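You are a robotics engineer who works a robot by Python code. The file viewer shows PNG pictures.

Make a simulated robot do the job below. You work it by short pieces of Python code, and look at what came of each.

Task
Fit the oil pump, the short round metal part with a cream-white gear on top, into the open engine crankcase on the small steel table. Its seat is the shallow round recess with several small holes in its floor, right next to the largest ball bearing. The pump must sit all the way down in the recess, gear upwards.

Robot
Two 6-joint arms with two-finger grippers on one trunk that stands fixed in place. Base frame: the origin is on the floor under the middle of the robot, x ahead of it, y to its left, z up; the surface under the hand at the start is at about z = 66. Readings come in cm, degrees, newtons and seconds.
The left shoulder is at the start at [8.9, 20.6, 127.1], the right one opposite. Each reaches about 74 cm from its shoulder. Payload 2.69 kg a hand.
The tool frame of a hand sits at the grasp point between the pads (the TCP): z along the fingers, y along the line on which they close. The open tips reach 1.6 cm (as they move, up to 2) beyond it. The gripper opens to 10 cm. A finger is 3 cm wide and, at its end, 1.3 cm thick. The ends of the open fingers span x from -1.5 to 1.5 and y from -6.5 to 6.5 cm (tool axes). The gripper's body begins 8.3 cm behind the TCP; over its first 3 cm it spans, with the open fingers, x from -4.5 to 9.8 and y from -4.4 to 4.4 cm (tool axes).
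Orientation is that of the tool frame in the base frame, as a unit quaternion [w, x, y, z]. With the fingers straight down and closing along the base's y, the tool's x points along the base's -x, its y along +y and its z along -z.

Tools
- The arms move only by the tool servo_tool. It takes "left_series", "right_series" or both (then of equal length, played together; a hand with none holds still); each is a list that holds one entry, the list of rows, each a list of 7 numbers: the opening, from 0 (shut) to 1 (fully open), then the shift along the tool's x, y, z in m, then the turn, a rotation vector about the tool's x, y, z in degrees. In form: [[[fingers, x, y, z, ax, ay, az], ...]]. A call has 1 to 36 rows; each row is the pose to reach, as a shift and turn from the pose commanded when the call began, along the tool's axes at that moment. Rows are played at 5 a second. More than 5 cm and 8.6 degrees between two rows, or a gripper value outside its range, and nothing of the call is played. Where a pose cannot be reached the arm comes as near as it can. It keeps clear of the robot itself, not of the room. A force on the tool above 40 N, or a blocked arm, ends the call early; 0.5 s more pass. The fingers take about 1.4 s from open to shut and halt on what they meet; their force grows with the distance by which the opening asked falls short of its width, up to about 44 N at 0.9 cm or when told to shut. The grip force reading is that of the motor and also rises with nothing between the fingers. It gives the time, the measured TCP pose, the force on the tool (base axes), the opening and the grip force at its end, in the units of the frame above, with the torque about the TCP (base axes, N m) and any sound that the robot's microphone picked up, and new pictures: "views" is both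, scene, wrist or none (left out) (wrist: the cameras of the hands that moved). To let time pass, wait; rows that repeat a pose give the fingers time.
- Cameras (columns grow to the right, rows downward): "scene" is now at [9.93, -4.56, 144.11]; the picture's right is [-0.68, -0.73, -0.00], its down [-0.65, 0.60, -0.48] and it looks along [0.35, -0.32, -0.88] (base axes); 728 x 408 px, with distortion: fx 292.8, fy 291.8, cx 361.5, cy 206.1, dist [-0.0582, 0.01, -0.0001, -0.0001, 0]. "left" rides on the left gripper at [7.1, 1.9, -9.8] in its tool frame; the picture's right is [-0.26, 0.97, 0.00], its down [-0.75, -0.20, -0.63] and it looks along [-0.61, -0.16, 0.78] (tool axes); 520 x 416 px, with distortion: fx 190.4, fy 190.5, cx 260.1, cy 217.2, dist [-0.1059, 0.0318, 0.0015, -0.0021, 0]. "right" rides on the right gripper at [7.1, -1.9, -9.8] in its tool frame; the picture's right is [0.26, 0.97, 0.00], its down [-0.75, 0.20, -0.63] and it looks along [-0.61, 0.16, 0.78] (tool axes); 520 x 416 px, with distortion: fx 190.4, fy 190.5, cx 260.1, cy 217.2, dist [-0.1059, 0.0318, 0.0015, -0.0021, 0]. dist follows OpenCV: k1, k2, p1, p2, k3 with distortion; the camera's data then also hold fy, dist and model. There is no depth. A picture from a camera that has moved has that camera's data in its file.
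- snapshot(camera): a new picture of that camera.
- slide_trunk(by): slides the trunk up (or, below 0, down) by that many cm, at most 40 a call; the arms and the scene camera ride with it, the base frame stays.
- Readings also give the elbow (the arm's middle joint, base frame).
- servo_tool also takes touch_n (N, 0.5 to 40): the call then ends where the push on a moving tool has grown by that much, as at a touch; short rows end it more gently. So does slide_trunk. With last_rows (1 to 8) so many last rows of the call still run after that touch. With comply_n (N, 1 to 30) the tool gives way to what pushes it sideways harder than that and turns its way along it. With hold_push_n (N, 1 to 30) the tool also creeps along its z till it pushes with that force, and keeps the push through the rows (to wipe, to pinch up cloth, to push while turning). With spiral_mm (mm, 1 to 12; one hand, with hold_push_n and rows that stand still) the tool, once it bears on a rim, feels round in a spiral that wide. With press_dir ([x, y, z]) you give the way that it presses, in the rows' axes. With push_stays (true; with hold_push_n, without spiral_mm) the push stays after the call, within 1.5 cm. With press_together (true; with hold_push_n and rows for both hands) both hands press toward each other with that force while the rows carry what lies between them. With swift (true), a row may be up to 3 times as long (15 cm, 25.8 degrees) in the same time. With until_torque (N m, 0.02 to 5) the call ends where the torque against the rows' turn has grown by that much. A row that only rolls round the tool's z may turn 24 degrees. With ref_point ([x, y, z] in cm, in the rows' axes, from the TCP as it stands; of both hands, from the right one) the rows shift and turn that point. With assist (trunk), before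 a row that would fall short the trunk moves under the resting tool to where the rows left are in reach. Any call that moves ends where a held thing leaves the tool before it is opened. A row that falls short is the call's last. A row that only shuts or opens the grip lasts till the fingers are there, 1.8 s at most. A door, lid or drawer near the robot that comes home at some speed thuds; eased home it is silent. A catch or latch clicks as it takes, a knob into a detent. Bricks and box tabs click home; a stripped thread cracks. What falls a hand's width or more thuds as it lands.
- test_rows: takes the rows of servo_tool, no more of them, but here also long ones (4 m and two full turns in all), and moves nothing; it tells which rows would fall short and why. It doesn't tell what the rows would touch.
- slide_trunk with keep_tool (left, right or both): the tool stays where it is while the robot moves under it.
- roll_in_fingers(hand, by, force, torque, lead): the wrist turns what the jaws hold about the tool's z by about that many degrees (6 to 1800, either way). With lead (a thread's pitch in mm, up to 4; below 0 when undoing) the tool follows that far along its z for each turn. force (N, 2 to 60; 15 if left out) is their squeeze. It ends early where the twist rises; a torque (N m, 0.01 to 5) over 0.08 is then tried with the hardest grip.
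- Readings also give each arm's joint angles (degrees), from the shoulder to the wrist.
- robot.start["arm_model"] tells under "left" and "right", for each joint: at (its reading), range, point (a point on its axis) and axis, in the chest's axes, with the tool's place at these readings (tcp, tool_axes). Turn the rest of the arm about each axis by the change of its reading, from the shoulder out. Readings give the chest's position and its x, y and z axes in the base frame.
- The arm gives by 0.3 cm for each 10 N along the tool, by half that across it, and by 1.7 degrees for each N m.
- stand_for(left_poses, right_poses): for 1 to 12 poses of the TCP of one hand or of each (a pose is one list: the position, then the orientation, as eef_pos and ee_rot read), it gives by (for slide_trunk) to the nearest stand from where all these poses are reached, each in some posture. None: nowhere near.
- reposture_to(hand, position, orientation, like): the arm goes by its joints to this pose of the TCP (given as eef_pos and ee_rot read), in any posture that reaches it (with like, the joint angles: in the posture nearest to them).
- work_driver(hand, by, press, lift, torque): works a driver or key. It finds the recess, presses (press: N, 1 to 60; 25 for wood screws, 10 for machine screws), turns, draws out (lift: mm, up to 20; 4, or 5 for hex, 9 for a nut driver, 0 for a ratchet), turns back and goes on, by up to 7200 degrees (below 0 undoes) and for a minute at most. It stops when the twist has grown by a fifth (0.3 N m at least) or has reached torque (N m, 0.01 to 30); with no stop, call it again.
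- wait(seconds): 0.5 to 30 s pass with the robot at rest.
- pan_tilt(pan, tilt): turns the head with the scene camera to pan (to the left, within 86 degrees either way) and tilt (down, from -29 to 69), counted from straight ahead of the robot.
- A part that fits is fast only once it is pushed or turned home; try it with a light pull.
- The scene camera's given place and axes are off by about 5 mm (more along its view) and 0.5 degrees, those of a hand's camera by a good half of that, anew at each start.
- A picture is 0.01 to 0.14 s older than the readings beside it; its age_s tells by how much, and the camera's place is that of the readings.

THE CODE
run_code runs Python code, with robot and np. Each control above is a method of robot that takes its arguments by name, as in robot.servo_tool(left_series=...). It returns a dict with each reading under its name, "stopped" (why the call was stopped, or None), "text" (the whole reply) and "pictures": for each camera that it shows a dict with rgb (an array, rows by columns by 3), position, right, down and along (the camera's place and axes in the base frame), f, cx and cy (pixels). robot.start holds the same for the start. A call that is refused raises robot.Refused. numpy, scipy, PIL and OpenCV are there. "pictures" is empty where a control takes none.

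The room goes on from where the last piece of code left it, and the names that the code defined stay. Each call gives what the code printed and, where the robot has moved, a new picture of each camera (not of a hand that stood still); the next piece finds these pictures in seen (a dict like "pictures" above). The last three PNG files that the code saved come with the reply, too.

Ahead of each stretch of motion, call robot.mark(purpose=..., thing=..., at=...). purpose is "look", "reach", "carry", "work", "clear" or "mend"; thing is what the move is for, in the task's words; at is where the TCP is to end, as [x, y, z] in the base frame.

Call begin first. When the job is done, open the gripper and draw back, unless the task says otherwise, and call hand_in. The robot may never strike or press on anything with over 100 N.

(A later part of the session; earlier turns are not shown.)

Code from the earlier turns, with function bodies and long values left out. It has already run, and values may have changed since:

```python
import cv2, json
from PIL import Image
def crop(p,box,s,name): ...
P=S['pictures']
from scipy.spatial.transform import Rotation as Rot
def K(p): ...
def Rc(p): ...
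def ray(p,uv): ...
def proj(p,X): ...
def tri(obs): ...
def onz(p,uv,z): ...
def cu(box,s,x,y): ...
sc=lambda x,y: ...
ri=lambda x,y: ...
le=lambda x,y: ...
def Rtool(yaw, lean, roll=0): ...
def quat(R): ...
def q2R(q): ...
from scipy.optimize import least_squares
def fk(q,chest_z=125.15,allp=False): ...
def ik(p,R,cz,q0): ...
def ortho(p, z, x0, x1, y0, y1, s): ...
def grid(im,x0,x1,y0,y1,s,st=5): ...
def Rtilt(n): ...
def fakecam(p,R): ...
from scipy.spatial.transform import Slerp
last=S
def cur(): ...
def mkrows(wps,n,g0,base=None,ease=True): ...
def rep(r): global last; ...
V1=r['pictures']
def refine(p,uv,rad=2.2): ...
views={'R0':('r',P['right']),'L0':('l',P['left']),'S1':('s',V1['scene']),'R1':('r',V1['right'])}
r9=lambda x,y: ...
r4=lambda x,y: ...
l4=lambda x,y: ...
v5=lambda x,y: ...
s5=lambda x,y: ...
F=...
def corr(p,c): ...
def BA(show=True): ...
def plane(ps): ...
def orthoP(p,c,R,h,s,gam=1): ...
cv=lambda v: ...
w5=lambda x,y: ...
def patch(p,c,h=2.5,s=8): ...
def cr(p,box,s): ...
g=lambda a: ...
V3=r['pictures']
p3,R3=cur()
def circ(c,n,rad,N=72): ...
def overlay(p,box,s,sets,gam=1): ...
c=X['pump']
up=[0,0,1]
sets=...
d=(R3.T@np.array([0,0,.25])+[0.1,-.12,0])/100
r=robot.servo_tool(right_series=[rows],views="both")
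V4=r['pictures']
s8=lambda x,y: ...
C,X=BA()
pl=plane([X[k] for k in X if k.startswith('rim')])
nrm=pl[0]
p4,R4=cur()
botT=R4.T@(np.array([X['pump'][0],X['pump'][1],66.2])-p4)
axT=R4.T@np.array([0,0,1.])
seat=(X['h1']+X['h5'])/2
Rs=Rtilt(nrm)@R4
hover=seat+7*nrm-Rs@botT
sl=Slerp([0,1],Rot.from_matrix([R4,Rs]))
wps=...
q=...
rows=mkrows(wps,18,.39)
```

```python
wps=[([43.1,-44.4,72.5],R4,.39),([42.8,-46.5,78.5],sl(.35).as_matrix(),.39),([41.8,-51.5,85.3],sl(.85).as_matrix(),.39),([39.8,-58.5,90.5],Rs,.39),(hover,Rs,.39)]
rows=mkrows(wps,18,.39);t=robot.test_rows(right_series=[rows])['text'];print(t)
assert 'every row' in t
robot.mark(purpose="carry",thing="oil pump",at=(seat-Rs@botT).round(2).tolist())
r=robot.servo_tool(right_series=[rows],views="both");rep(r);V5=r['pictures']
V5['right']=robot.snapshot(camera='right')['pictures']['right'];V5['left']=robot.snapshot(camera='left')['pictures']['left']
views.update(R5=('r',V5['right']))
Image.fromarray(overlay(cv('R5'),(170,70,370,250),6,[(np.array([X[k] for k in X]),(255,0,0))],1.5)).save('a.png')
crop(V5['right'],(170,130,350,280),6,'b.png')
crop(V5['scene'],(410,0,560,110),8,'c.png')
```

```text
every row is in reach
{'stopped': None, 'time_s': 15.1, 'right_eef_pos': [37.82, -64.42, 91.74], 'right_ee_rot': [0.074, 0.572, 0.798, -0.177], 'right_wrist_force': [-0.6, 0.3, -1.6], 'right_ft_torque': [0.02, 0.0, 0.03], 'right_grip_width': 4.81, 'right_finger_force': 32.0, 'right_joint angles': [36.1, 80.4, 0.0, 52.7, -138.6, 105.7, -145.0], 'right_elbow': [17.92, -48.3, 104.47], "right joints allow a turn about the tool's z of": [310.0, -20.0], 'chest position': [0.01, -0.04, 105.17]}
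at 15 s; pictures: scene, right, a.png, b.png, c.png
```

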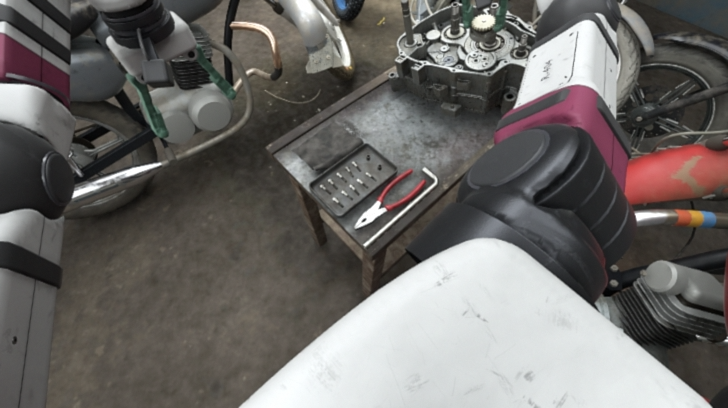

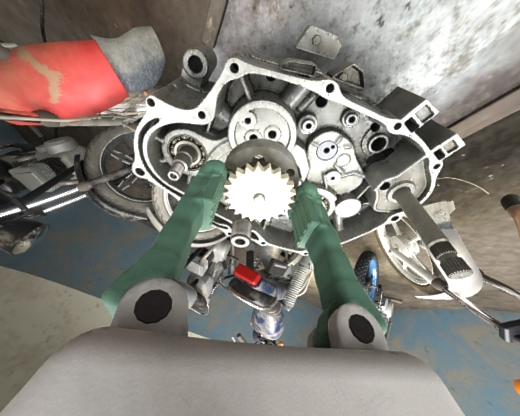

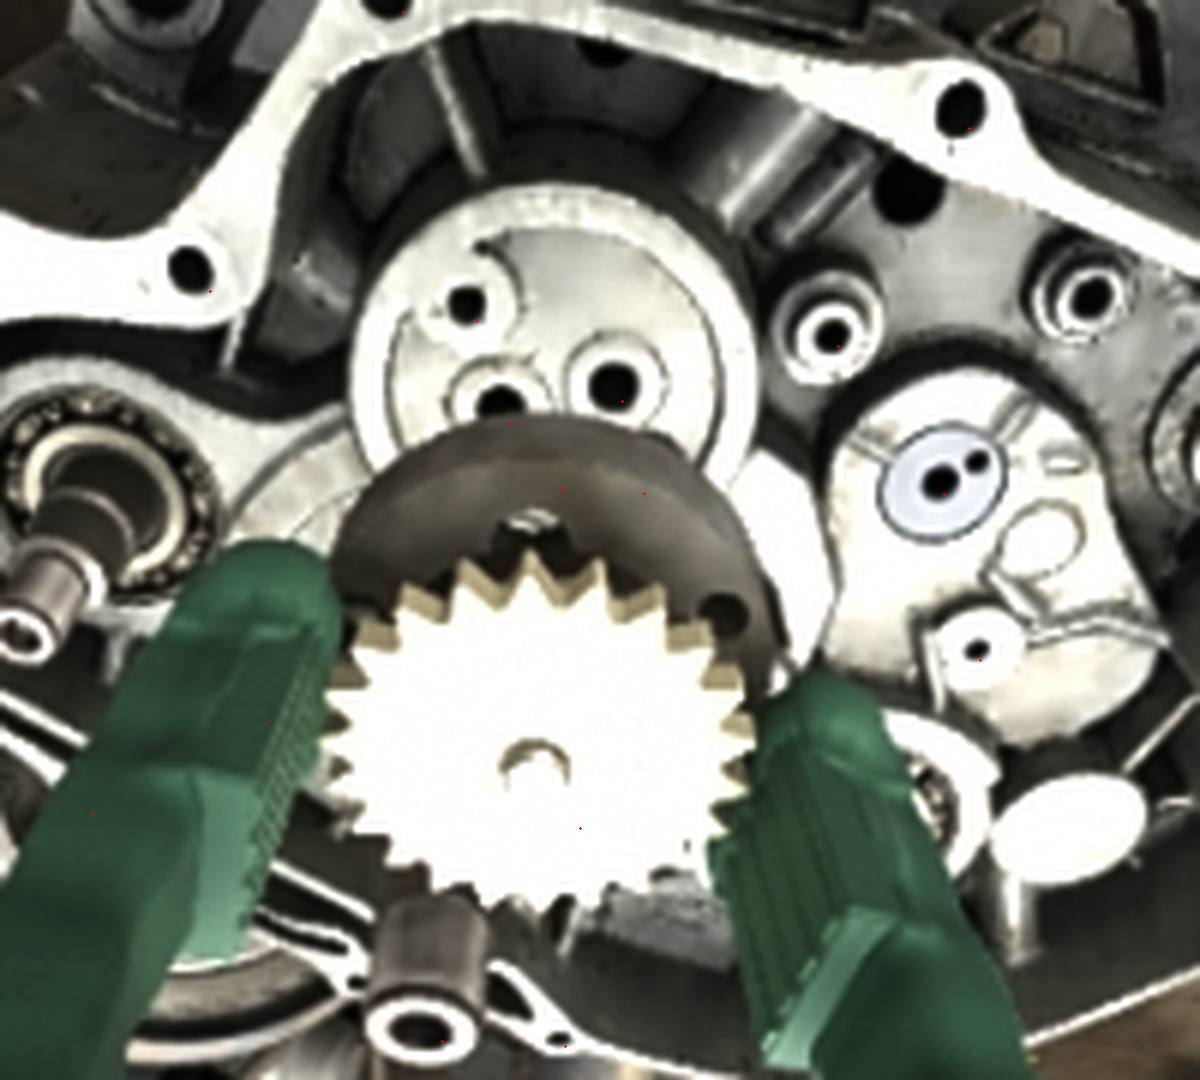

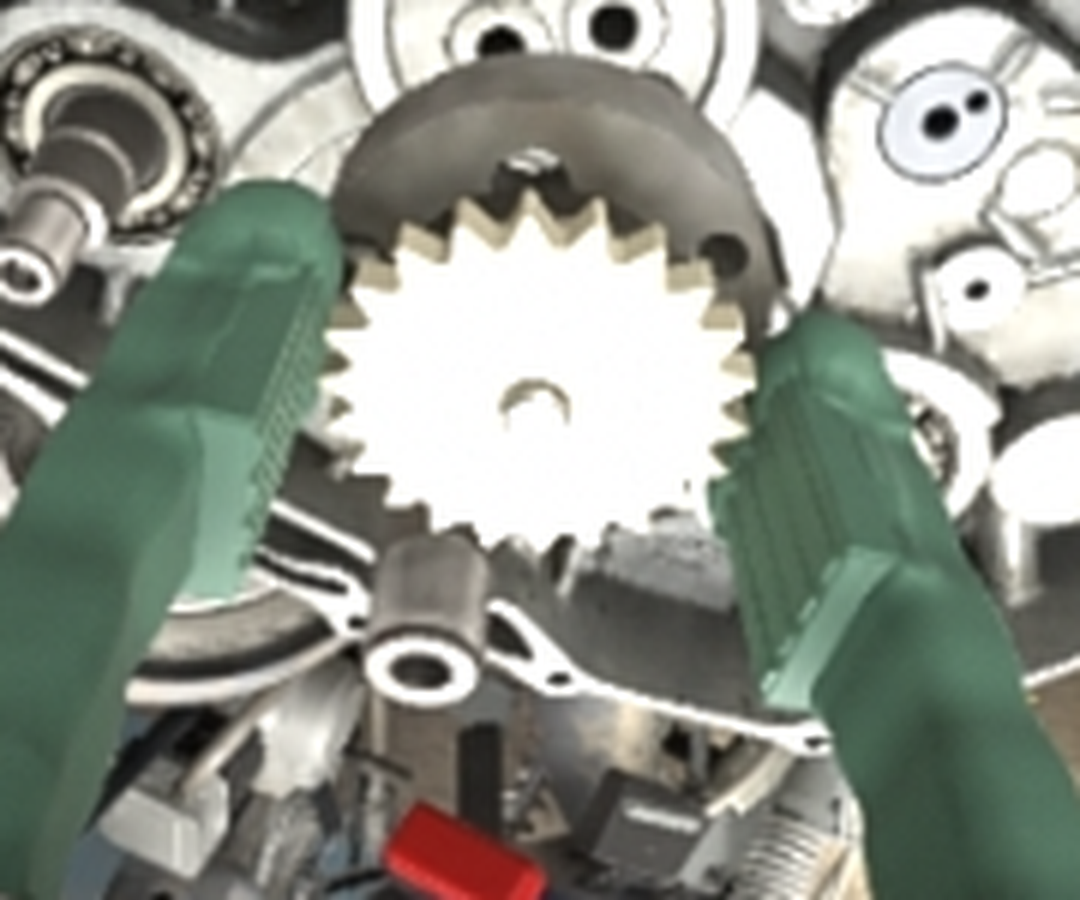

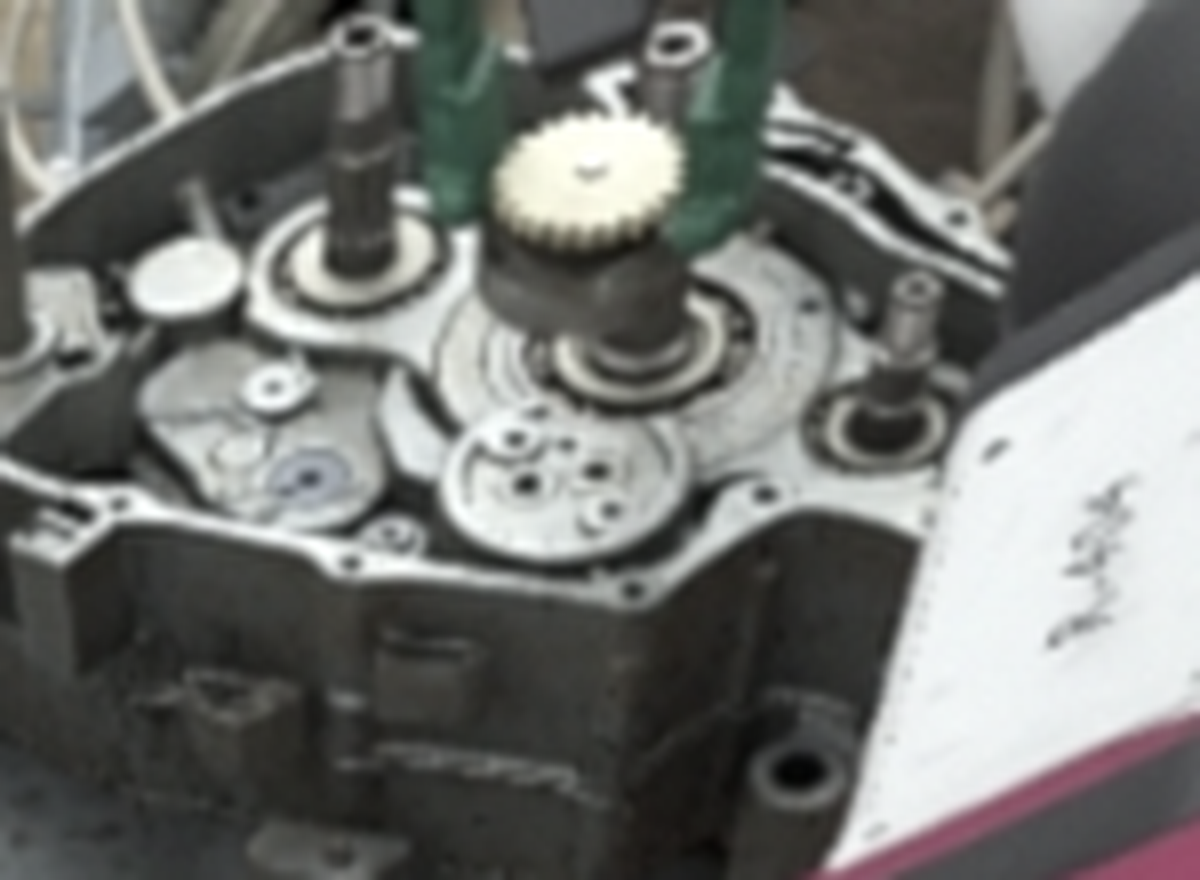

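```python
r6=lambda x,y,rad=5:refine(V5['right'],cu((170,70),6,x,y),rad)
for k,a in dict(h1=(467,305),h3=(614,387,6),boss=(831,336),blue=(939,482,4),hex=(976,650,3),rimA=(961,109,6),rimF=(191,270,6),ctop=(421,1031,6),rimJ=(559,1039,2.5)).items(): F[k]['R5']=r6(*a)
for k,uv in dict(rimB=(234.3,68.3),rimC=(397.5,127),rimD=(434,166)).items(): F[k]['R5']=refine(V5['right'],uv,4.5);print(k,uv,F[k]['R5'])
s8b=lambda x,y:refine(V5['scene'],cu((410,0),8,x,y),1.8)
views.update(S5=('s',V5['scene']),R4=('r',V4['right']))
for k,a in dict(h1=(611,510),h2=(597,470),h3=(527,484),h4=(566,444),h5=(516,439),blue=(311,477),hex=(273,387),rimA=(350,563),rimB=(632,590),rimC=(119,503),rimF=(765,495),rimH=(957,218),mtop=(359,36),bh2=(809,305)).items(): F[k]['S5']=s8b(*a)
F['pump']['R4']=cu((170,130),6,536,412);F['phole']['R4']=cu((170,130),6,721,257)
F['ctop'].pop('S1')
def BA2(show=True):
    ks=list(F);vs=list(views);X0=np.array([tri([(views[v][1],uv) for v,uv in F[k].items()])[0] for k in ks]);nv=len(vs);m=18+6*nv
    sig=np.r_[[.2,.2,.3],[.25]*3,[.2,.2,.3],[.25]*3,[.4,.4,.7],[.45]*3,([.06]*3+[.12]*3)*nv]
    def cams(x): return {v:corr(views[v][1],x[:18].reshape(3,6)['rls'.index(views[v][0])]+x[18+6*j:24+6*j]) for j,v in enumerate(vs)}
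    def f(x):
        Xx=x[m:].reshape(-1,3);out=[x[:m]/sig]
        for v,p in cams(x).items():
            ii=[i for i,k in enumerate(ks) if v in F[k]]
            if ii: out.append(((proj(p,Xx[ii])-np.array([F[ks[i]][v] for i in ii]))/.25).ravel())
        return np.concatenate(out)
    r=least_squares(f,np.r_[np.zeros(m),X0.ravel()],loss='soft_l1',f_scale=2,max_nfev=25)
    Xd=dict(zip(ks,r.x[m:].reshape(-1,3)));CV=cams(r.x)
    if show:
        print(r.x[:18].reshape(3,6).round(2));print({v:r.x[18+6*j:24+6*j].round(2).tolist() for j,v in enumerate(vs)})
        for k in ks: print(k,Xd[k].round(2),{v:round(float(np.linalg.norm(proj(CV[v],Xd[k])[0]-F[k][v])),1) for v in F[k]})
    return r.x[:18].reshape(3,6),Xd,CV
C,X,CV=BA2()
pl=plane([X[k] for k in X if k.startswith('rim')]);print(pl);nrm=pl[0]
print({k:round(float(X[k]@nrm),2) for k in X})
seat=(X['h1']+X['h5'])/2;print(seat)
Image.fromarray(np.vstack([np.hstack([orthoP(CV[v],seat,Rtilt(nrm),4,75,2.5) for v in vv]) for vv in(('R0','R1'),('R5','S5'))])).save('a.png')
```

```text
rimB (234.3, 68.3) (234.3, 68.3)
rimC (397.5, 127) (397.5, 127)
rimD (434, 166) (434, 166)
[[ 0.01  0.27  0.35 -0.22  0.03  0.13]
 [ 0.17 -0.12 -0.28  0.09 -0.04  0.25]
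 [ 0.    0.24 -0.53 -0.19  0.06  0.25]]
{'R0': [0.01, 0.03, -0.03, -0.04, 0.04, -0.03], 'L0': [0.01, -0.0, -0.01, 0.0, -0.04, 0.03], 'S1': [-0.0, 0.01, 0.0, -0.02, 0.01, 0.03], 'R1': [-0.02, -0.04, 0.04, 0.08, -0.06, 0.04], 'R2': [0.04, -0.0, -0.03, 0.03, 0.01, -0.02], 'L2': [0.01, -0.01, 0.0, 0.02, 0.03, 0.03], 'S2': [0.01, 0.01, 0.0, -0.04, 0.03, 0.01], 'R3': [-0.05, -0.05, 0.01, 0.04, -0.05, 0.01], 'S3': [-0.0, -0.01, -0.0, 0.03, -0.02, -0.01], 'R5': [0.04, 0.0, 0.0, -0.07, 0.08, 0.03], 'S5': [-0.0, -0.0, -0.0, 0.03, -0.02, -0.01], 'R4': [-0.02, 0.11, 0.03, -0.08, -0.02, 0.01]}
h1 [ 34.37 -66.45  82.09] {'R0': 0.0, 'R1': 0.2, 'S1': 0.1, 'S3': 0.0, 'R5': 0.1, 'S5': 0.0}
h2 [ 35.78 -67.83  81.97] {'R0': 0.1, 'R1': 0.1, 'S1': 0.2, 'S3': 0.1, 'S5': 0.0}
h3 [ 37.13 -66.47  81.46] {'R0': 0.0, 'R1': 0.1, 'S1': 0.2, 'S3': 0.1, 'R5': 0.0, 'S5': 0.1}
h4 [ 37.24 -68.47  81.82] {'R0': 0.0, 'R1': 0.1, 'S3': 0.0, 'S5': 0.1}
h5 [ 38.43 -67.51  81.8 ] {'R0': 0.1, 'R1': 0.1, 'S1': 0.4, 'S3': 0.6, 'S5': 0.1}
blue [ 43.64 -65.48  78.69] {'R0': 0.1, 'R1': 0.2, 'S1': 0.1, 'L0': 0.1, 'R2': 0.0, 'R5': 0.1, 'S5': 0.0}
boss [ 39.86 -64.35  79.3 ] {'R0': 0.1, 'R1': 0.5, 'L0': 0.1, 'R5': 0.2}
rimA [ 38.5  -59.91  81.22] {'R0': 0.1, 'R1': 0.0, 'S1': 0.1, 'L0': 0.2, 'R5': 0.2, 'S5': 0.2}
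rimB [ 31.49 -62.84  82.81] {'R0': 0.1, 'S1': 0.1, 'S3': 0.0, 'R5': 0.0, 'S5': 0.1}
rimC [ 45.88 -58.59  79.9 ] {'R0': 0.2, 'R1': 0.3, 'S1': 0.3, 'L0': 0.2, 'R2': 0.5, 'R5': 0.7, 'S5': 0.1}
rimD [ 53.47 -58.64  78.74] {'R1': 0.0, 'S1': 0.2, 'L0': 0.0, 'R2': 0.4, 'R5': 0.4}
hex [ 46.9  -67.48  79.38] {'R0': 0.2, 'R1': 0.2, 'S1': 0.2, 'L0': 0.1, 'R2': 0.1, 'S3': 0.1, 'R5': 0.1, 'S5': 0.1}
rimE [ 53.55 -79.18  83.82] {'R0': 0.1, 'R1': 0.1, 'S1': 0.2, 'L0': 0.1}
lug [ 55.28 -58.12  71.36] {'R1': 0.0, 'S1': 0.2, 'L0': 0.3, 'R2': 0.2}
mtop [ 48.77 -70.55  88.38] {'R0': 0.2, 'R1': 0.3, 'S1': 0.2, 'S3': 0.1, 'S5': 0.1}
ctop [ 39.43 -70.97  91.57] {'R1': 0.1, 'S3': 0.1, 'R5': 0.1}
pump [ 43.05 -44.33  68.87] {'R0': 0.2, 'L0': 0.5, 'S1': 0.2, 'R2': 0.0, 'L2': 0.1, 'R3': 0.2, 'S2': 0.0, 'R4': 0.0}
phole [ 44.34 -42.51  67.06] {'R2': 0.2, 'R1': 0.2, 'L0': 0.3, 'R3': 0.1, 'L2': 0.2, 'R4': 0.1}
rimF [ 30.69 -67.35  84.14] {'S3': 0.1, 'R0': 0.2, 'S1': 0.3, 'R5': 0.1, 'S5': 0.1}
rimJ [ 45.91 -80.3   85.44] {'S3': 0.1, 'R1': 0.1, 'R5': 0.1}
rimH [ 32.76 -78.88  86.79] {'S3': 0.0, 'R1': 0.1, 'S5': 0.0}
bh1 [ 42.46 -75.51  82.71] {'S3': 0.1, 'R1': 0.1}
bh2 [ 35.   -76.78  83.88] {'S3': 0.1, 'R1': 0.3, 'S5': 0.2}
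(array([0.1342453 , 0.24286866, 0.96072525]), array([ 41.53131061, -68.21226012,  82.8589173 ]), array([ 0.04, -0.09,  0.08, -0.03, -0.12, -0.02,  0.13,  0.01]))
{'h1': 67.35, 'h2': 67.08, 'h3': 67.11, 'h4': 66.97, 'h5': 67.35, 'blue': 65.56, 'boss': 65.91, 'rimA': 68.65, 'rimB': 68.52, 'rimC': 68.69, 'rimD': 68.59, 'hex': 66.17, 'rimE': 68.49, 'lug': 61.86, 'mtop': 74.32, 'ctop': 76.04, 'pump': 61.18, 'phole': 60.06, 'rimF': 68.6, 'rimJ': 68.74, 'rimH': 68.63, 'bh1': 66.82, 'bh2': 66.64}
[ 36.39896548 -66.97677717  81.94783634]
at 15 s; pictures: a.png
```

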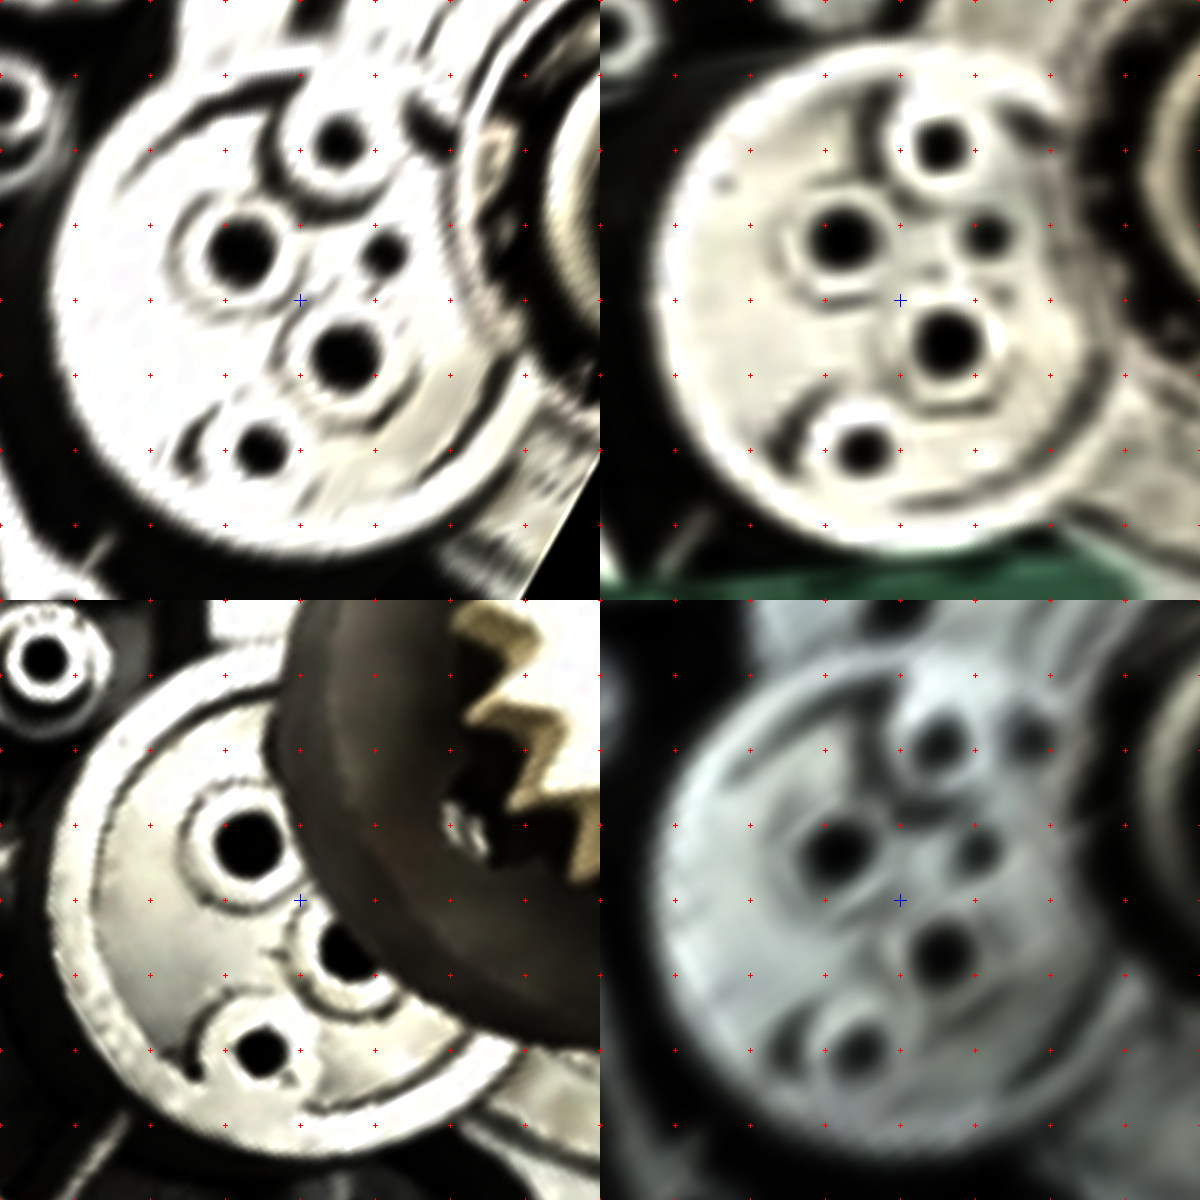

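```python
from scipy.ndimage import map_coordinates,gaussian_filter1d
def edges(p,c,n,rad,angs,w=.3,sign=-1,mode='edge'):
    R=Rtilt(np.array(n)+[1e-9,0,0]);G=p['rgb'].astype(float).mean(2);out=[];rr=np.linspace(rad-w,rad+w,61)
    for a in np.radians(angs):
        uv=proj(p,c+rr[:,None]*(np.cos(a)*R[:,0]+np.sin(a)*R[:,1]));s=map_coordinates(G,[uv[:,1],uv[:,0]],order=3)
        d=sign*gaussian_filter1d(s,2,order=1) if mode=='edge' else -gaussian_filter1d(s,1);i=np.argmax(d)
        if 3<i<57: out.append(uv[i])
    return np.array(out)
def onpl(p,uvs,c,n):
    o=[]
    for uv in uvs:
        a,d=ray(p,uv);o.append(a+d*((c-a)@n)/(d@n))
    return np.array(o)
E={'R5':edges(CV['R5'],seat,nrm,3.4,np.arange(30,215,5)),'R0':edges(CV['R0'],seat,nrm,3.4,np.arange(45,205,8)),'R1':edges(CV['R1'],seat,nrm,3.4,np.arange(5,205,8)),'S5':edges(CV['S5'],seat,nrm,3.4,np.arange(50,210,8))}
Rn=Rtilt(nrm)
def f(x):
    c=seat+Rn@x[:3];return np.concatenate([np.linalg.norm(onpl(CV[v],E[v],c,nrm)-c,axis=1)-x[3] for v in E])
r_=least_squares(f,[0,0,0,3.4],loss='soft_l1',f_scale=.03);print('outer',r_.x.round(3),r_.fun.std())
ring=seat+Rn@r_.x[:3]
Ei=edges(CV['R5'],ring,nrm,2.8,np.r_[np.arange(15,125,5),np.arange(187,225,5)],.22,mode='line')
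r2=least_squares(lambda x:np.linalg.norm(onpl(CV['R5'],Ei,ring,nrm)-ring-Rn[:,:2]@x[:2],axis=1)-x[2],[0,0,2.8]);print('inner',r2.x.round(3),r2.fun.std())
# pump on the table, in R4
tips=[(530,221),(603,230),(668,254),(716,289),(746,336),(755,387),(750,435),(728,476),(693,512),(648,535),(596,550),(541,555),(483,549),(431,532),(386,507),(350,473),(326,432),(317,384),(325,335),(352,291),(397,255),(460,230)]
tips=[cu((170,130),6,*t) for t in tips]
for z in(68.7,68.8,68.9):
    W=onpl(CV['R4'],tips,np.array([0,0,z]),np.array([0,0,1.]));rr=least_squares(lambda x:np.linalg.norm(W[:,:2]-x[:2],axis=1)-x[2],[43,-44,2.4]);print(z,rr.x.round(3),rr.fun.std().round(3))
def carry(W,a,b): return (np.array(W)-a['position'])@Rc(a)@Rc(b).T+b['position']
c=X['pump'];zt=66.0
sets=[(circ(c-[0,0,.05],up,2.45),(255,0,0)),(circ([c[0],c[1],X['phole'][2]],up,2.8),(0,0,255)),(circ([c[0],c[1],zt],up,2.8),(0,255,0))]
Image.fromarray(overlay(CV['R3'],(205,130,315,235),9,sets,.8)).save('a.png')
Image.fromarray(overlay(CV['R5'],(205,90,315,235),8,[(carry(W,CV['R4'],CV['R5']),col) for W,col in sets]+[(circ(ring,nrm,r_.x[3]),(255,0,255)),(circ(ring,nrm,2.85),(255,0,255))],.8)).save('b.png')
bot=carry([c[0],c[1],zt],CV['R4'],CV['R5']);ax=carry([c[0],c[1],zt+1],CV['R4'],CV['R5'])-bot
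print('bottom rel ring',Rn.T@(bot-ring),'axis',np.degrees(Rn.T@ax)[:2],ring)
```

```text
outer [ 0.031 -0.126 -0.041  3.479] 0.023083664621300154
inner [ 0.021 -0.009  2.827] 0.024695159924102778
68.7 [ 43.115 -44.445   2.451] 0.016
68.8 [ 43.072 -44.368   2.425] 0.016
68.9 [ 43.029 -44.291   2.4  ] 0.015
bottom rel ring [-0.01770389  0.0848783   6.77271353] axis [-0.43919258 -0.40554671] [ 36.42630388 -67.10979362  81.93489717]
at 15 s; pictures: a.png, b.png
```

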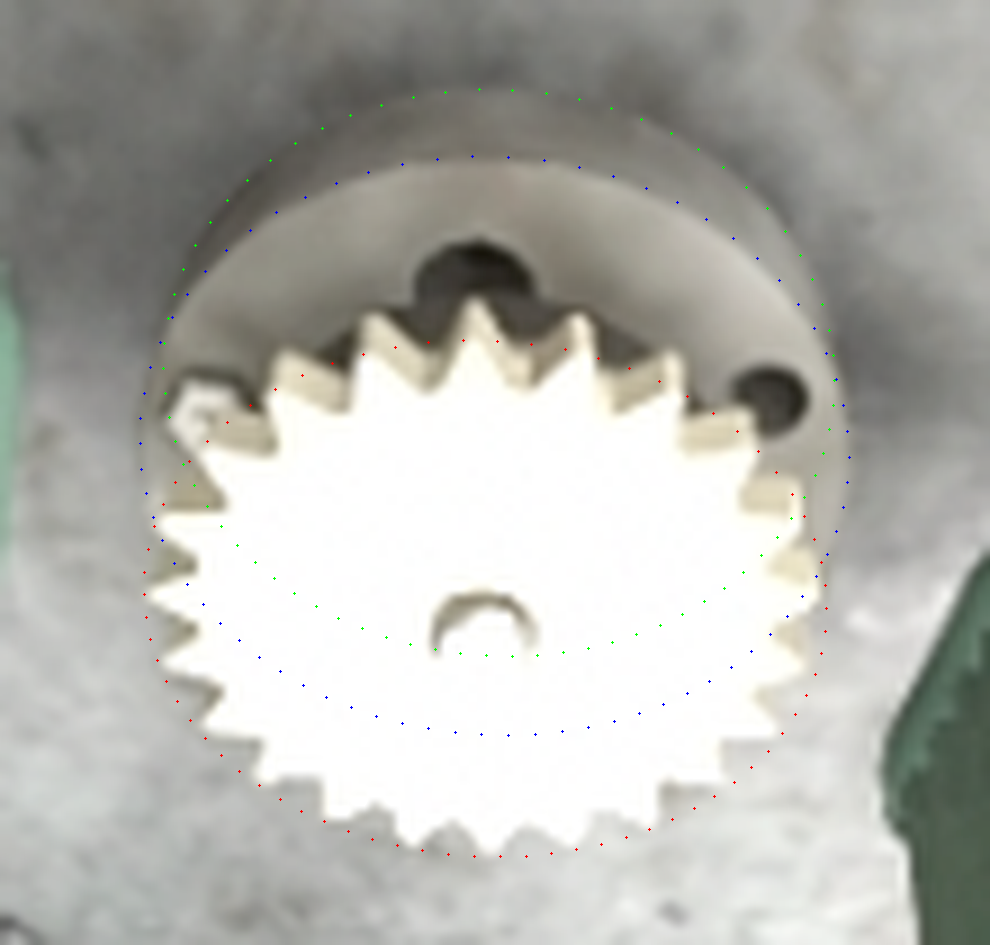

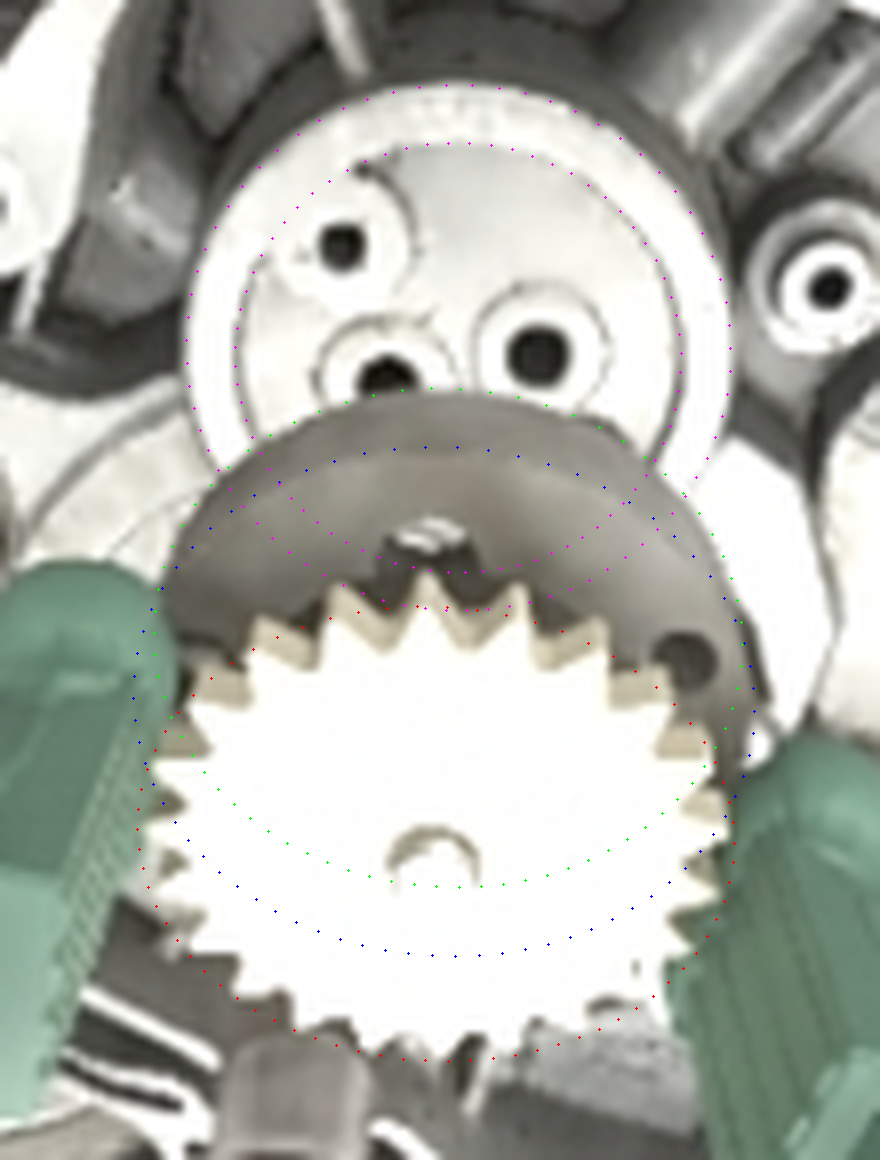

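```python
p5,R5=cur()
Q=Rot.from_rotvec(np.cross(ax,nrm)).as_matrix()
tgt=ring+0.8*nrm+Q@(p5-bot)
rows=mkrows([(tgt,Q@R5,.39)],8,.39)
r=robot.servo_tool(right_series=[rows],views="none");rep(r);print(tgt)
V6={c:robot.snapshot(camera=c)['pictures'][c] for c in('right','scene')}
def locate(p,keys=('rimA','rimB','rimC','rimD','rimF','blue','boss','hex','ctop','rimJ','mtop','rimE'),init=None):
    p0=corr(p,C[0]);return p0,{k:proj(p0,X[k])[0].round(1) for k in keys}
p0,pr=locate(V6['right']);print(pr)
Image.fromarray(overlay(p0,(100,50,440,370),4,[(np.array([X[k] for k in pr]),(255,0,0)),(circ(ring,nrm,3.48),(255,0,255))],1.2)).save('a.png')
crop(V6['scene'],(445,15,525,90),14,'b.png')
```

```text
{'stopped': None, 'time_s': 17.1, 'right_eef_pos': [37.02, -66.07, 86.19], 'right_ee_rot': [0.072, 0.574, 0.794, -0.185], 'right_wrist_force': [-0.3, 0.0, -2.2], 'right_ft_torque': [0.01, -0.01, 0.02], 'right_grip_width': 4.81, 'right_finger_force': 32.7, 'right_joint angles': [29.7, 77.4, 0.0, 49.7, -138.2, 97.3, -144.3], 'right_elbow': [17.35, -48.24, 102.12], "right joints allow a turn about the tool's z of": [310.0, -20.0], 'chest position': [0.0, -0.04, 105.17]}
[ 37.06303943 -65.93003097  86.00924674]
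{'rimA': array([357.4, 110. ]), 'rimB': array([222. ,  82.8]), 'rimC': array([443.1, 159.2]), 'rimD': array([483.4, 204.1]), 'rimF': array([180.8, 143.2]), 'blue': array([342.9, 179.8]), 'boss': array([322.1, 152.1]), 'hex': array([348.3, 211.2]), 'ctop': array([232.3, 307. ]), 'rimJ': array([263.6, 277.9]), 'mtop': array([330.7, 305.9]), 'rimE': array([311.3, 286.6])}
at 17 s; pictures: scene, right, a.png, b.png
```

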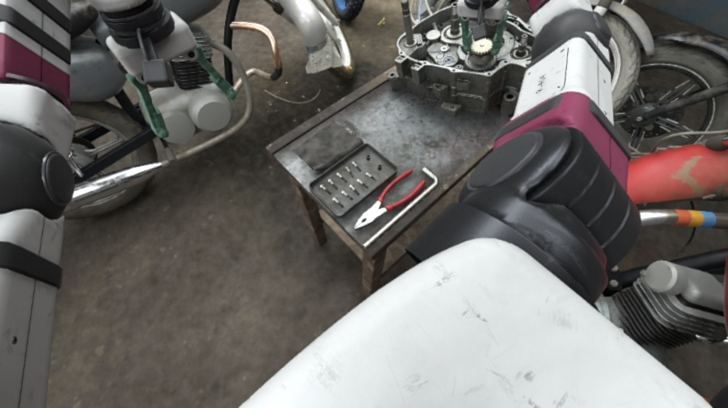

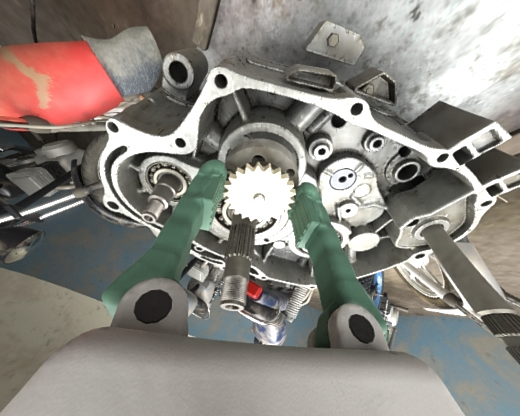

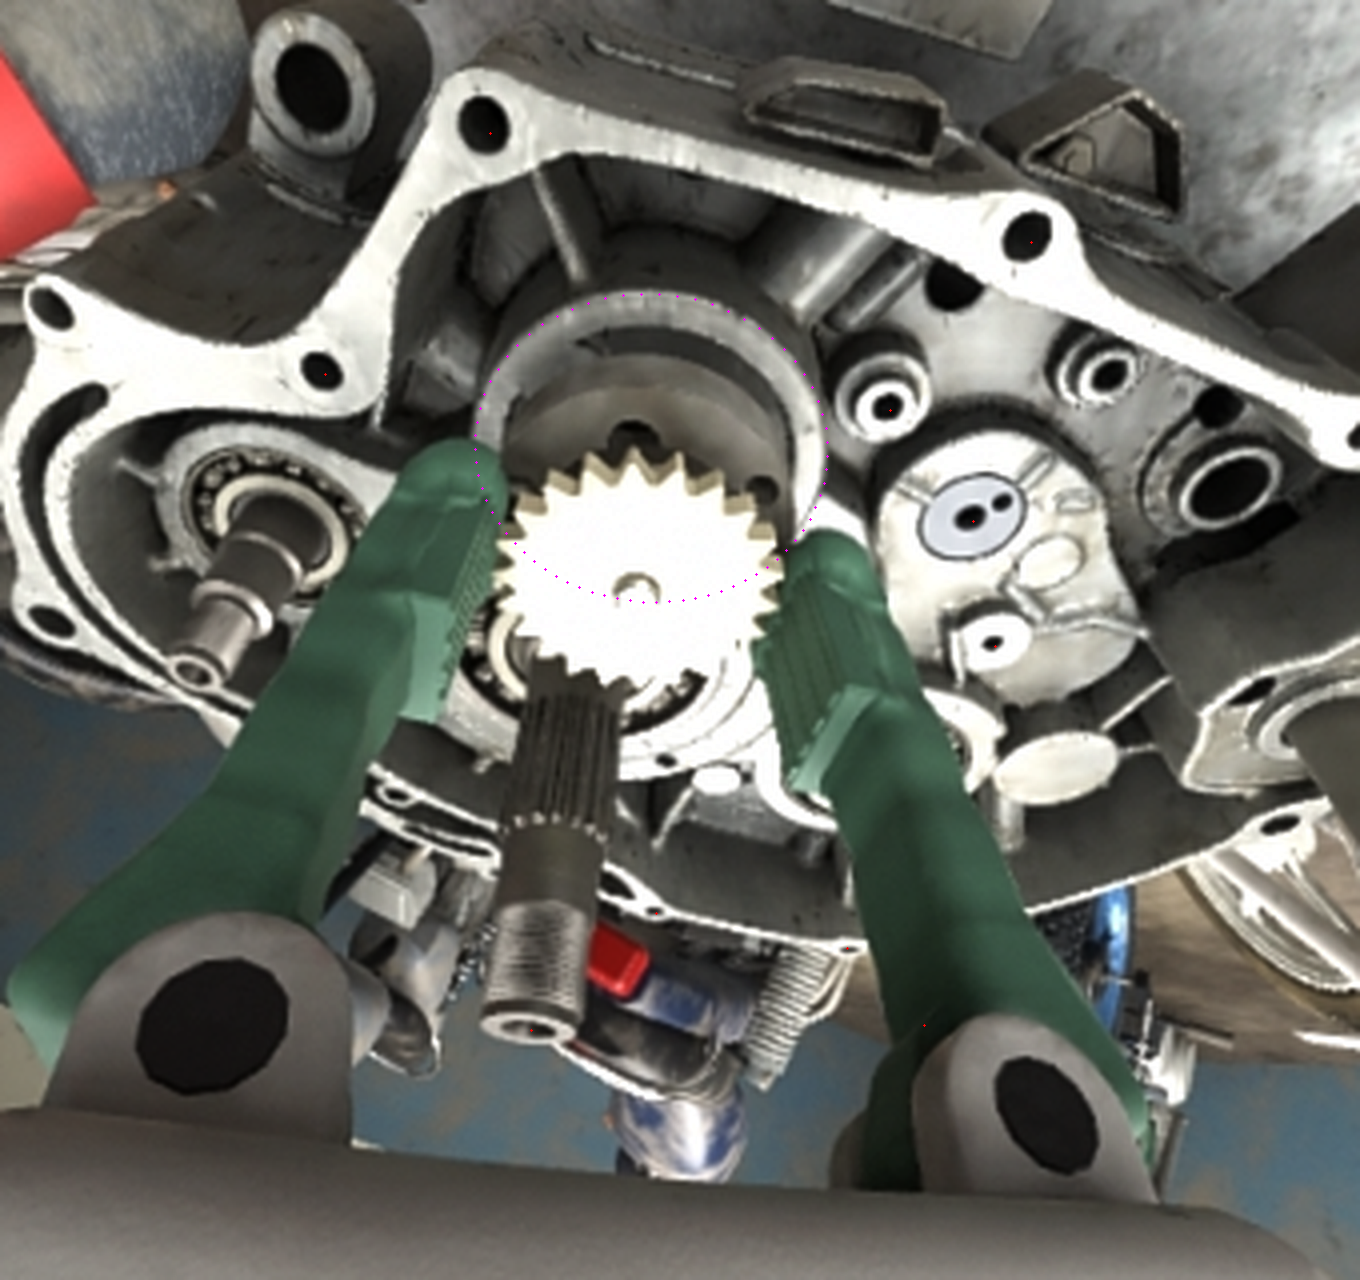

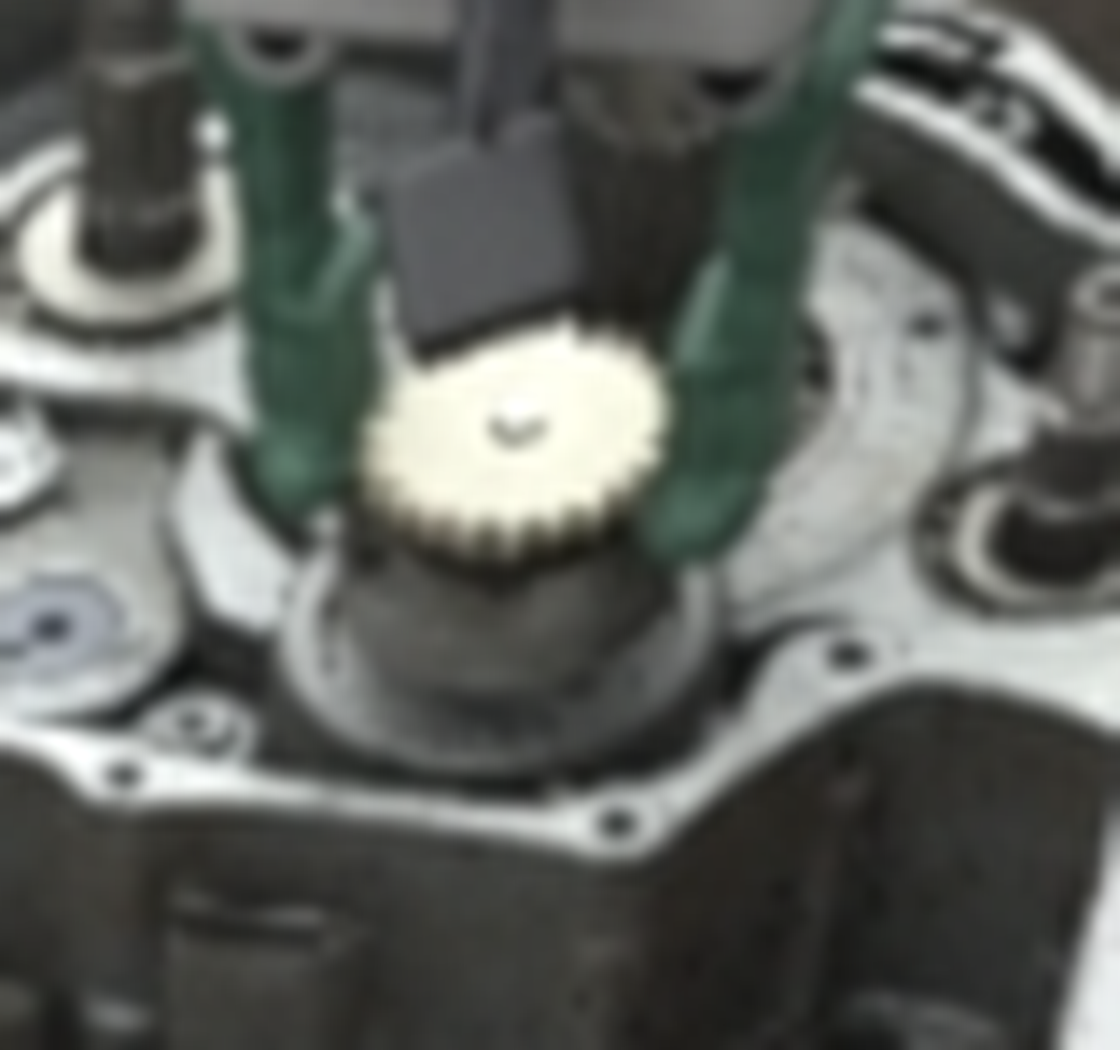

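```python
from scipy import ndimage as ndi
def blob(p,uv,rad):
    s=6;a=np.arange(-rad,rad,1/s);U,Vv=np.meshgrid(uv[0]+a,uv[1]+a);G=map_coordinates(p['rgb'].astype(float).mean(2),[Vv,U],order=1)
    n=len(a)//2;lo=G[n-8:n+8,n-8:n+8].min();th=(lo+np.percentile(G,85))/2;L,_=ndi.label(G<th)
    i=np.unravel_index(np.argmin(G[n-8:n+8,n-8:n+8]),(16,16));m=L==L[n-8+i[0],n-8+i[1]]
    if m[0].any() or m[-1].any() or m[:,0].any() or m[:,-1].any(): return None
    return np.array([U[m].mean(),Vv[m].mean()])
RAD=dict(rimA=11,rimB=12,rimC=9,rimD=8,rimF=10,blue=7,boss=8,hex=6,rimJ=5,rimE=5)
def pnp(p):
    p0=corr(p,C[0]);ob={k:blob(p,proj(p0,X[k])[0],rd) for k,rd in RAD.items()};ob={k:v for k,v in ob.items() if v is not None}
    W=np.array([X[k] for k in ob]);uv=np.array(list(ob.values()))
    r=least_squares(lambda x:np.r_[x/([.1]*3+[.2]*3),((proj(corr(p,C[0]+x),W)-uv)/.3).ravel()],np.zeros(6),loss='soft_l1',f_scale=2)
    pc=corr(p,C[0]+r.x);print(r.x.round(2),dict(zip(ob,np.linalg.norm(proj(pc,W)-uv,axis=1).round(1).tolist())));return pc
def state(p):
    pc=pnp(p);b_=carry([c[0],c[1],zt],CV['R4'],pc);a_=carry([c[0],c[1],zt+1],CV['R4'],pc)-b_
    print('bottom rel ring',(Rn.T@(b_-ring)).round(3),'axis',np.degrees(Rn.T@a_)[:2].round(2));return pc,b_,a_
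pc6,bot,ax=state(V6['right'])
Eo=edges(pc6,ring,nrm,3.45,np.arange(20,200,5),.25)
r2=least_squares(lambda x:np.linalg.norm(onpl(pc6,Eo,ring,nrm)-ring-Rn[:,:2]@x[:2],axis=1)-x[2],[0,0,3.4],loss='soft_l1',f_scale=.03);print('outer',r2.x.round(3),r2.fun.std())
def show(pc,name,ov=True):
    Image.fromarray(overlay(pc,(205,110,320,230),9,([(carry(W,CV['R4'],pc),col) for W,col in sets]+[(circ(ring,nrm,3.47),(255,0,255)),(circ(ring,nrm,2.85),(255,0,255))]) if ov else [],.8)).save(name)
show(pc6,'a.png')
```

```text
[0.05 0.11 0.02 0.13 0.01 0.12] {'rimA': 0.3, 'rimB': 0.5, 'rimC': 0.3, 'rimF': 0.2, 'blue': 0.1, 'boss': 0.3, 'hex': 0.2, 'rimJ': 0.3, 'rimE': 0.9}
bottom rel ring [ 0.015 -0.095  0.826] axis [ 0.46 -0.11]
outer [-1.000e-03  3.700e-02  3.439e+00] 0.023612415777273032
at 17 s; pictures: a.png
```

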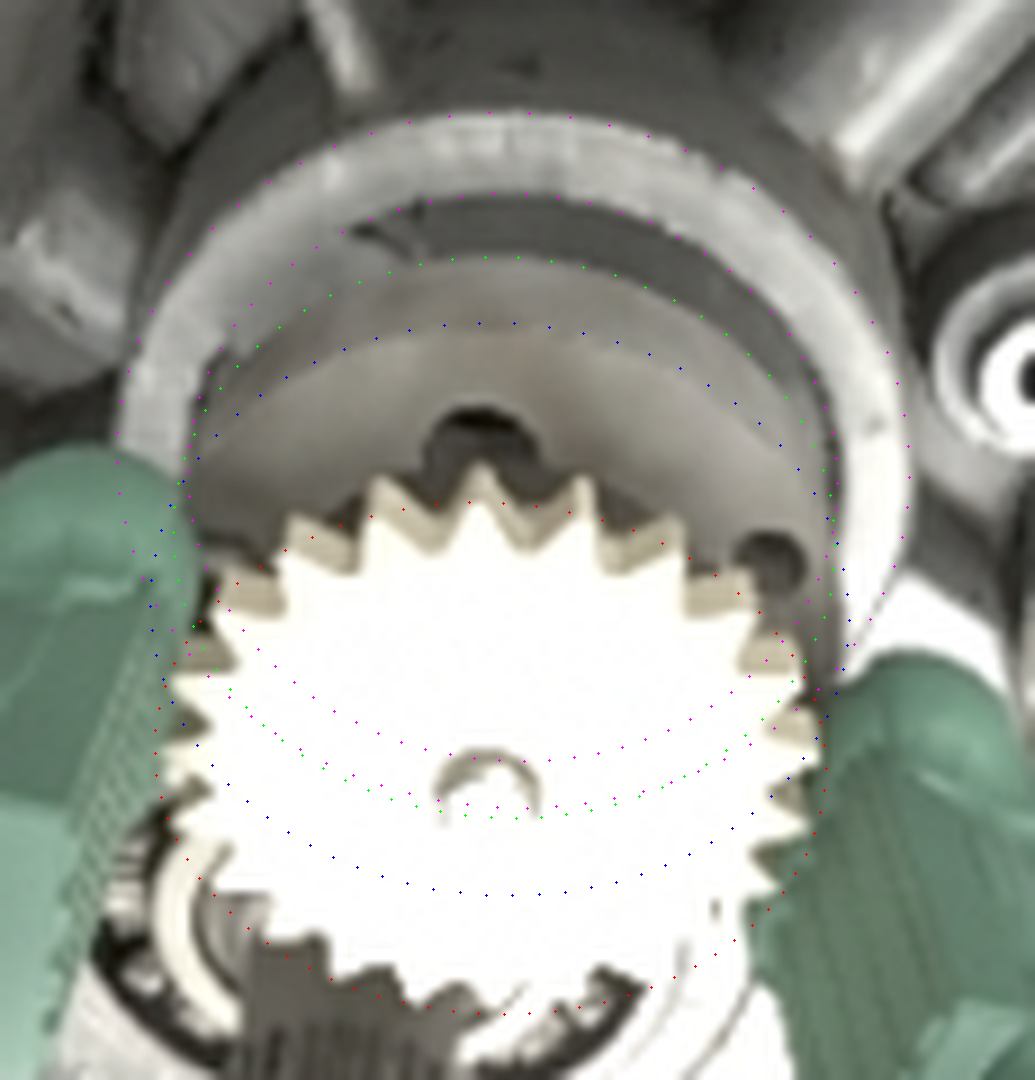

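```python
p6,R6=cur()
lat=Rn@np.array([-0.015,0.11,0]);rv=np.degrees(R6.T@np.cross(ax,nrm))*0.5
rows=[]
for k,dz in enumerate([.15,.35,.55,.7,.82,.94,1.06,1.18,1.3,1.42,1.54,1.66,1.78]):
    s=min(1,(k+1)/2);rows.append([.39]+(R6.T@(lat*s-dz*nrm)/100).tolist()+(rv*s).tolist())
r=robot.servo_tool(right_series=[rows],touch_n=6,views="none");rep(r);print(r['text'][:400])
print('moved',Rn.T@(cur()[0]-p6))
V7={c_:robot.snapshot(camera=c_)['pictures'][c_] for c_ in('right','scene')}
pc7,bot,ax=state(V7['right']);show(pc7,'a.png')
Image.fromarray(g(cr(V7['scene'],(445,15,525,90),14))).save('b.png')
```

```text
{'stopped': "stopped in row 9 (right hand): the force on the tool changed by as much as was asked; the commanded pose now lies on the row's line, as far along as the tool got", 'time_s': 19.4, 'right_eef_pos': [36.96, -66.06, 85.35], 'right_ee_rot': [0.078, 0.571, 0.796, -0.185], 'right_wrist_force': [-0.4, 1.1, -0.6], 'right_ft_torque': [0.04, -0.08, 0.0], 'right_grip_width': 4.81, 'right_finger_force': 32.8, 'right_joint angles': [27.9, 77.2, 0.0, 50.4, -137.2, 95.8, -143.8], 'right_elbow': [16.98, -48.33, 101.63], "right joints allow a turn about the tool's z of": [310.0, -20.0], 'chest position': [0.14, 0.02, 105.09]}
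time_s: 19.4
left_eef_pos: [51.66, -8.46, 93.9]
left_ee_rot: [0.0, 0.0, 1.0, 0.0]
left_wrist_force: [0.8, -0.3, 0.6]
left_ft_torque: [-0.01, -0.01, -0.03]
left_grip_width: 10.02
left_finger_force: 0.0
left_joint angles: [95.9, -6.9, 0.0, 22.8, -160.7, 109.9, -147.9]
left_elbow: [34.57, 7.78, 108.99]
right_eef_pos: [36.96, -66.06, 85.35]
right_ee_rot: [0.078, 0.571, 0.796, -0.185]
right_wrist_force
moved [ 0.05315125  0.21470655 -0.81263524]
[ 0.08  0.06 -0.12  0.04 -0.28 -0.  ] {'rimA': 0.4, 'rimB': 0.4, 'rimC': 0.8, 'rimD': 1.9, 'rimF': 0.3, 'blue': 0.3, 'boss': 0.4, 'hex': 0.4, 'rimJ': 0.3}
bottom rel ring [0.049 0.024 0.131] axis [0.19 0.63]
at 19 s; pictures: scene, right, a.png, b.png
```

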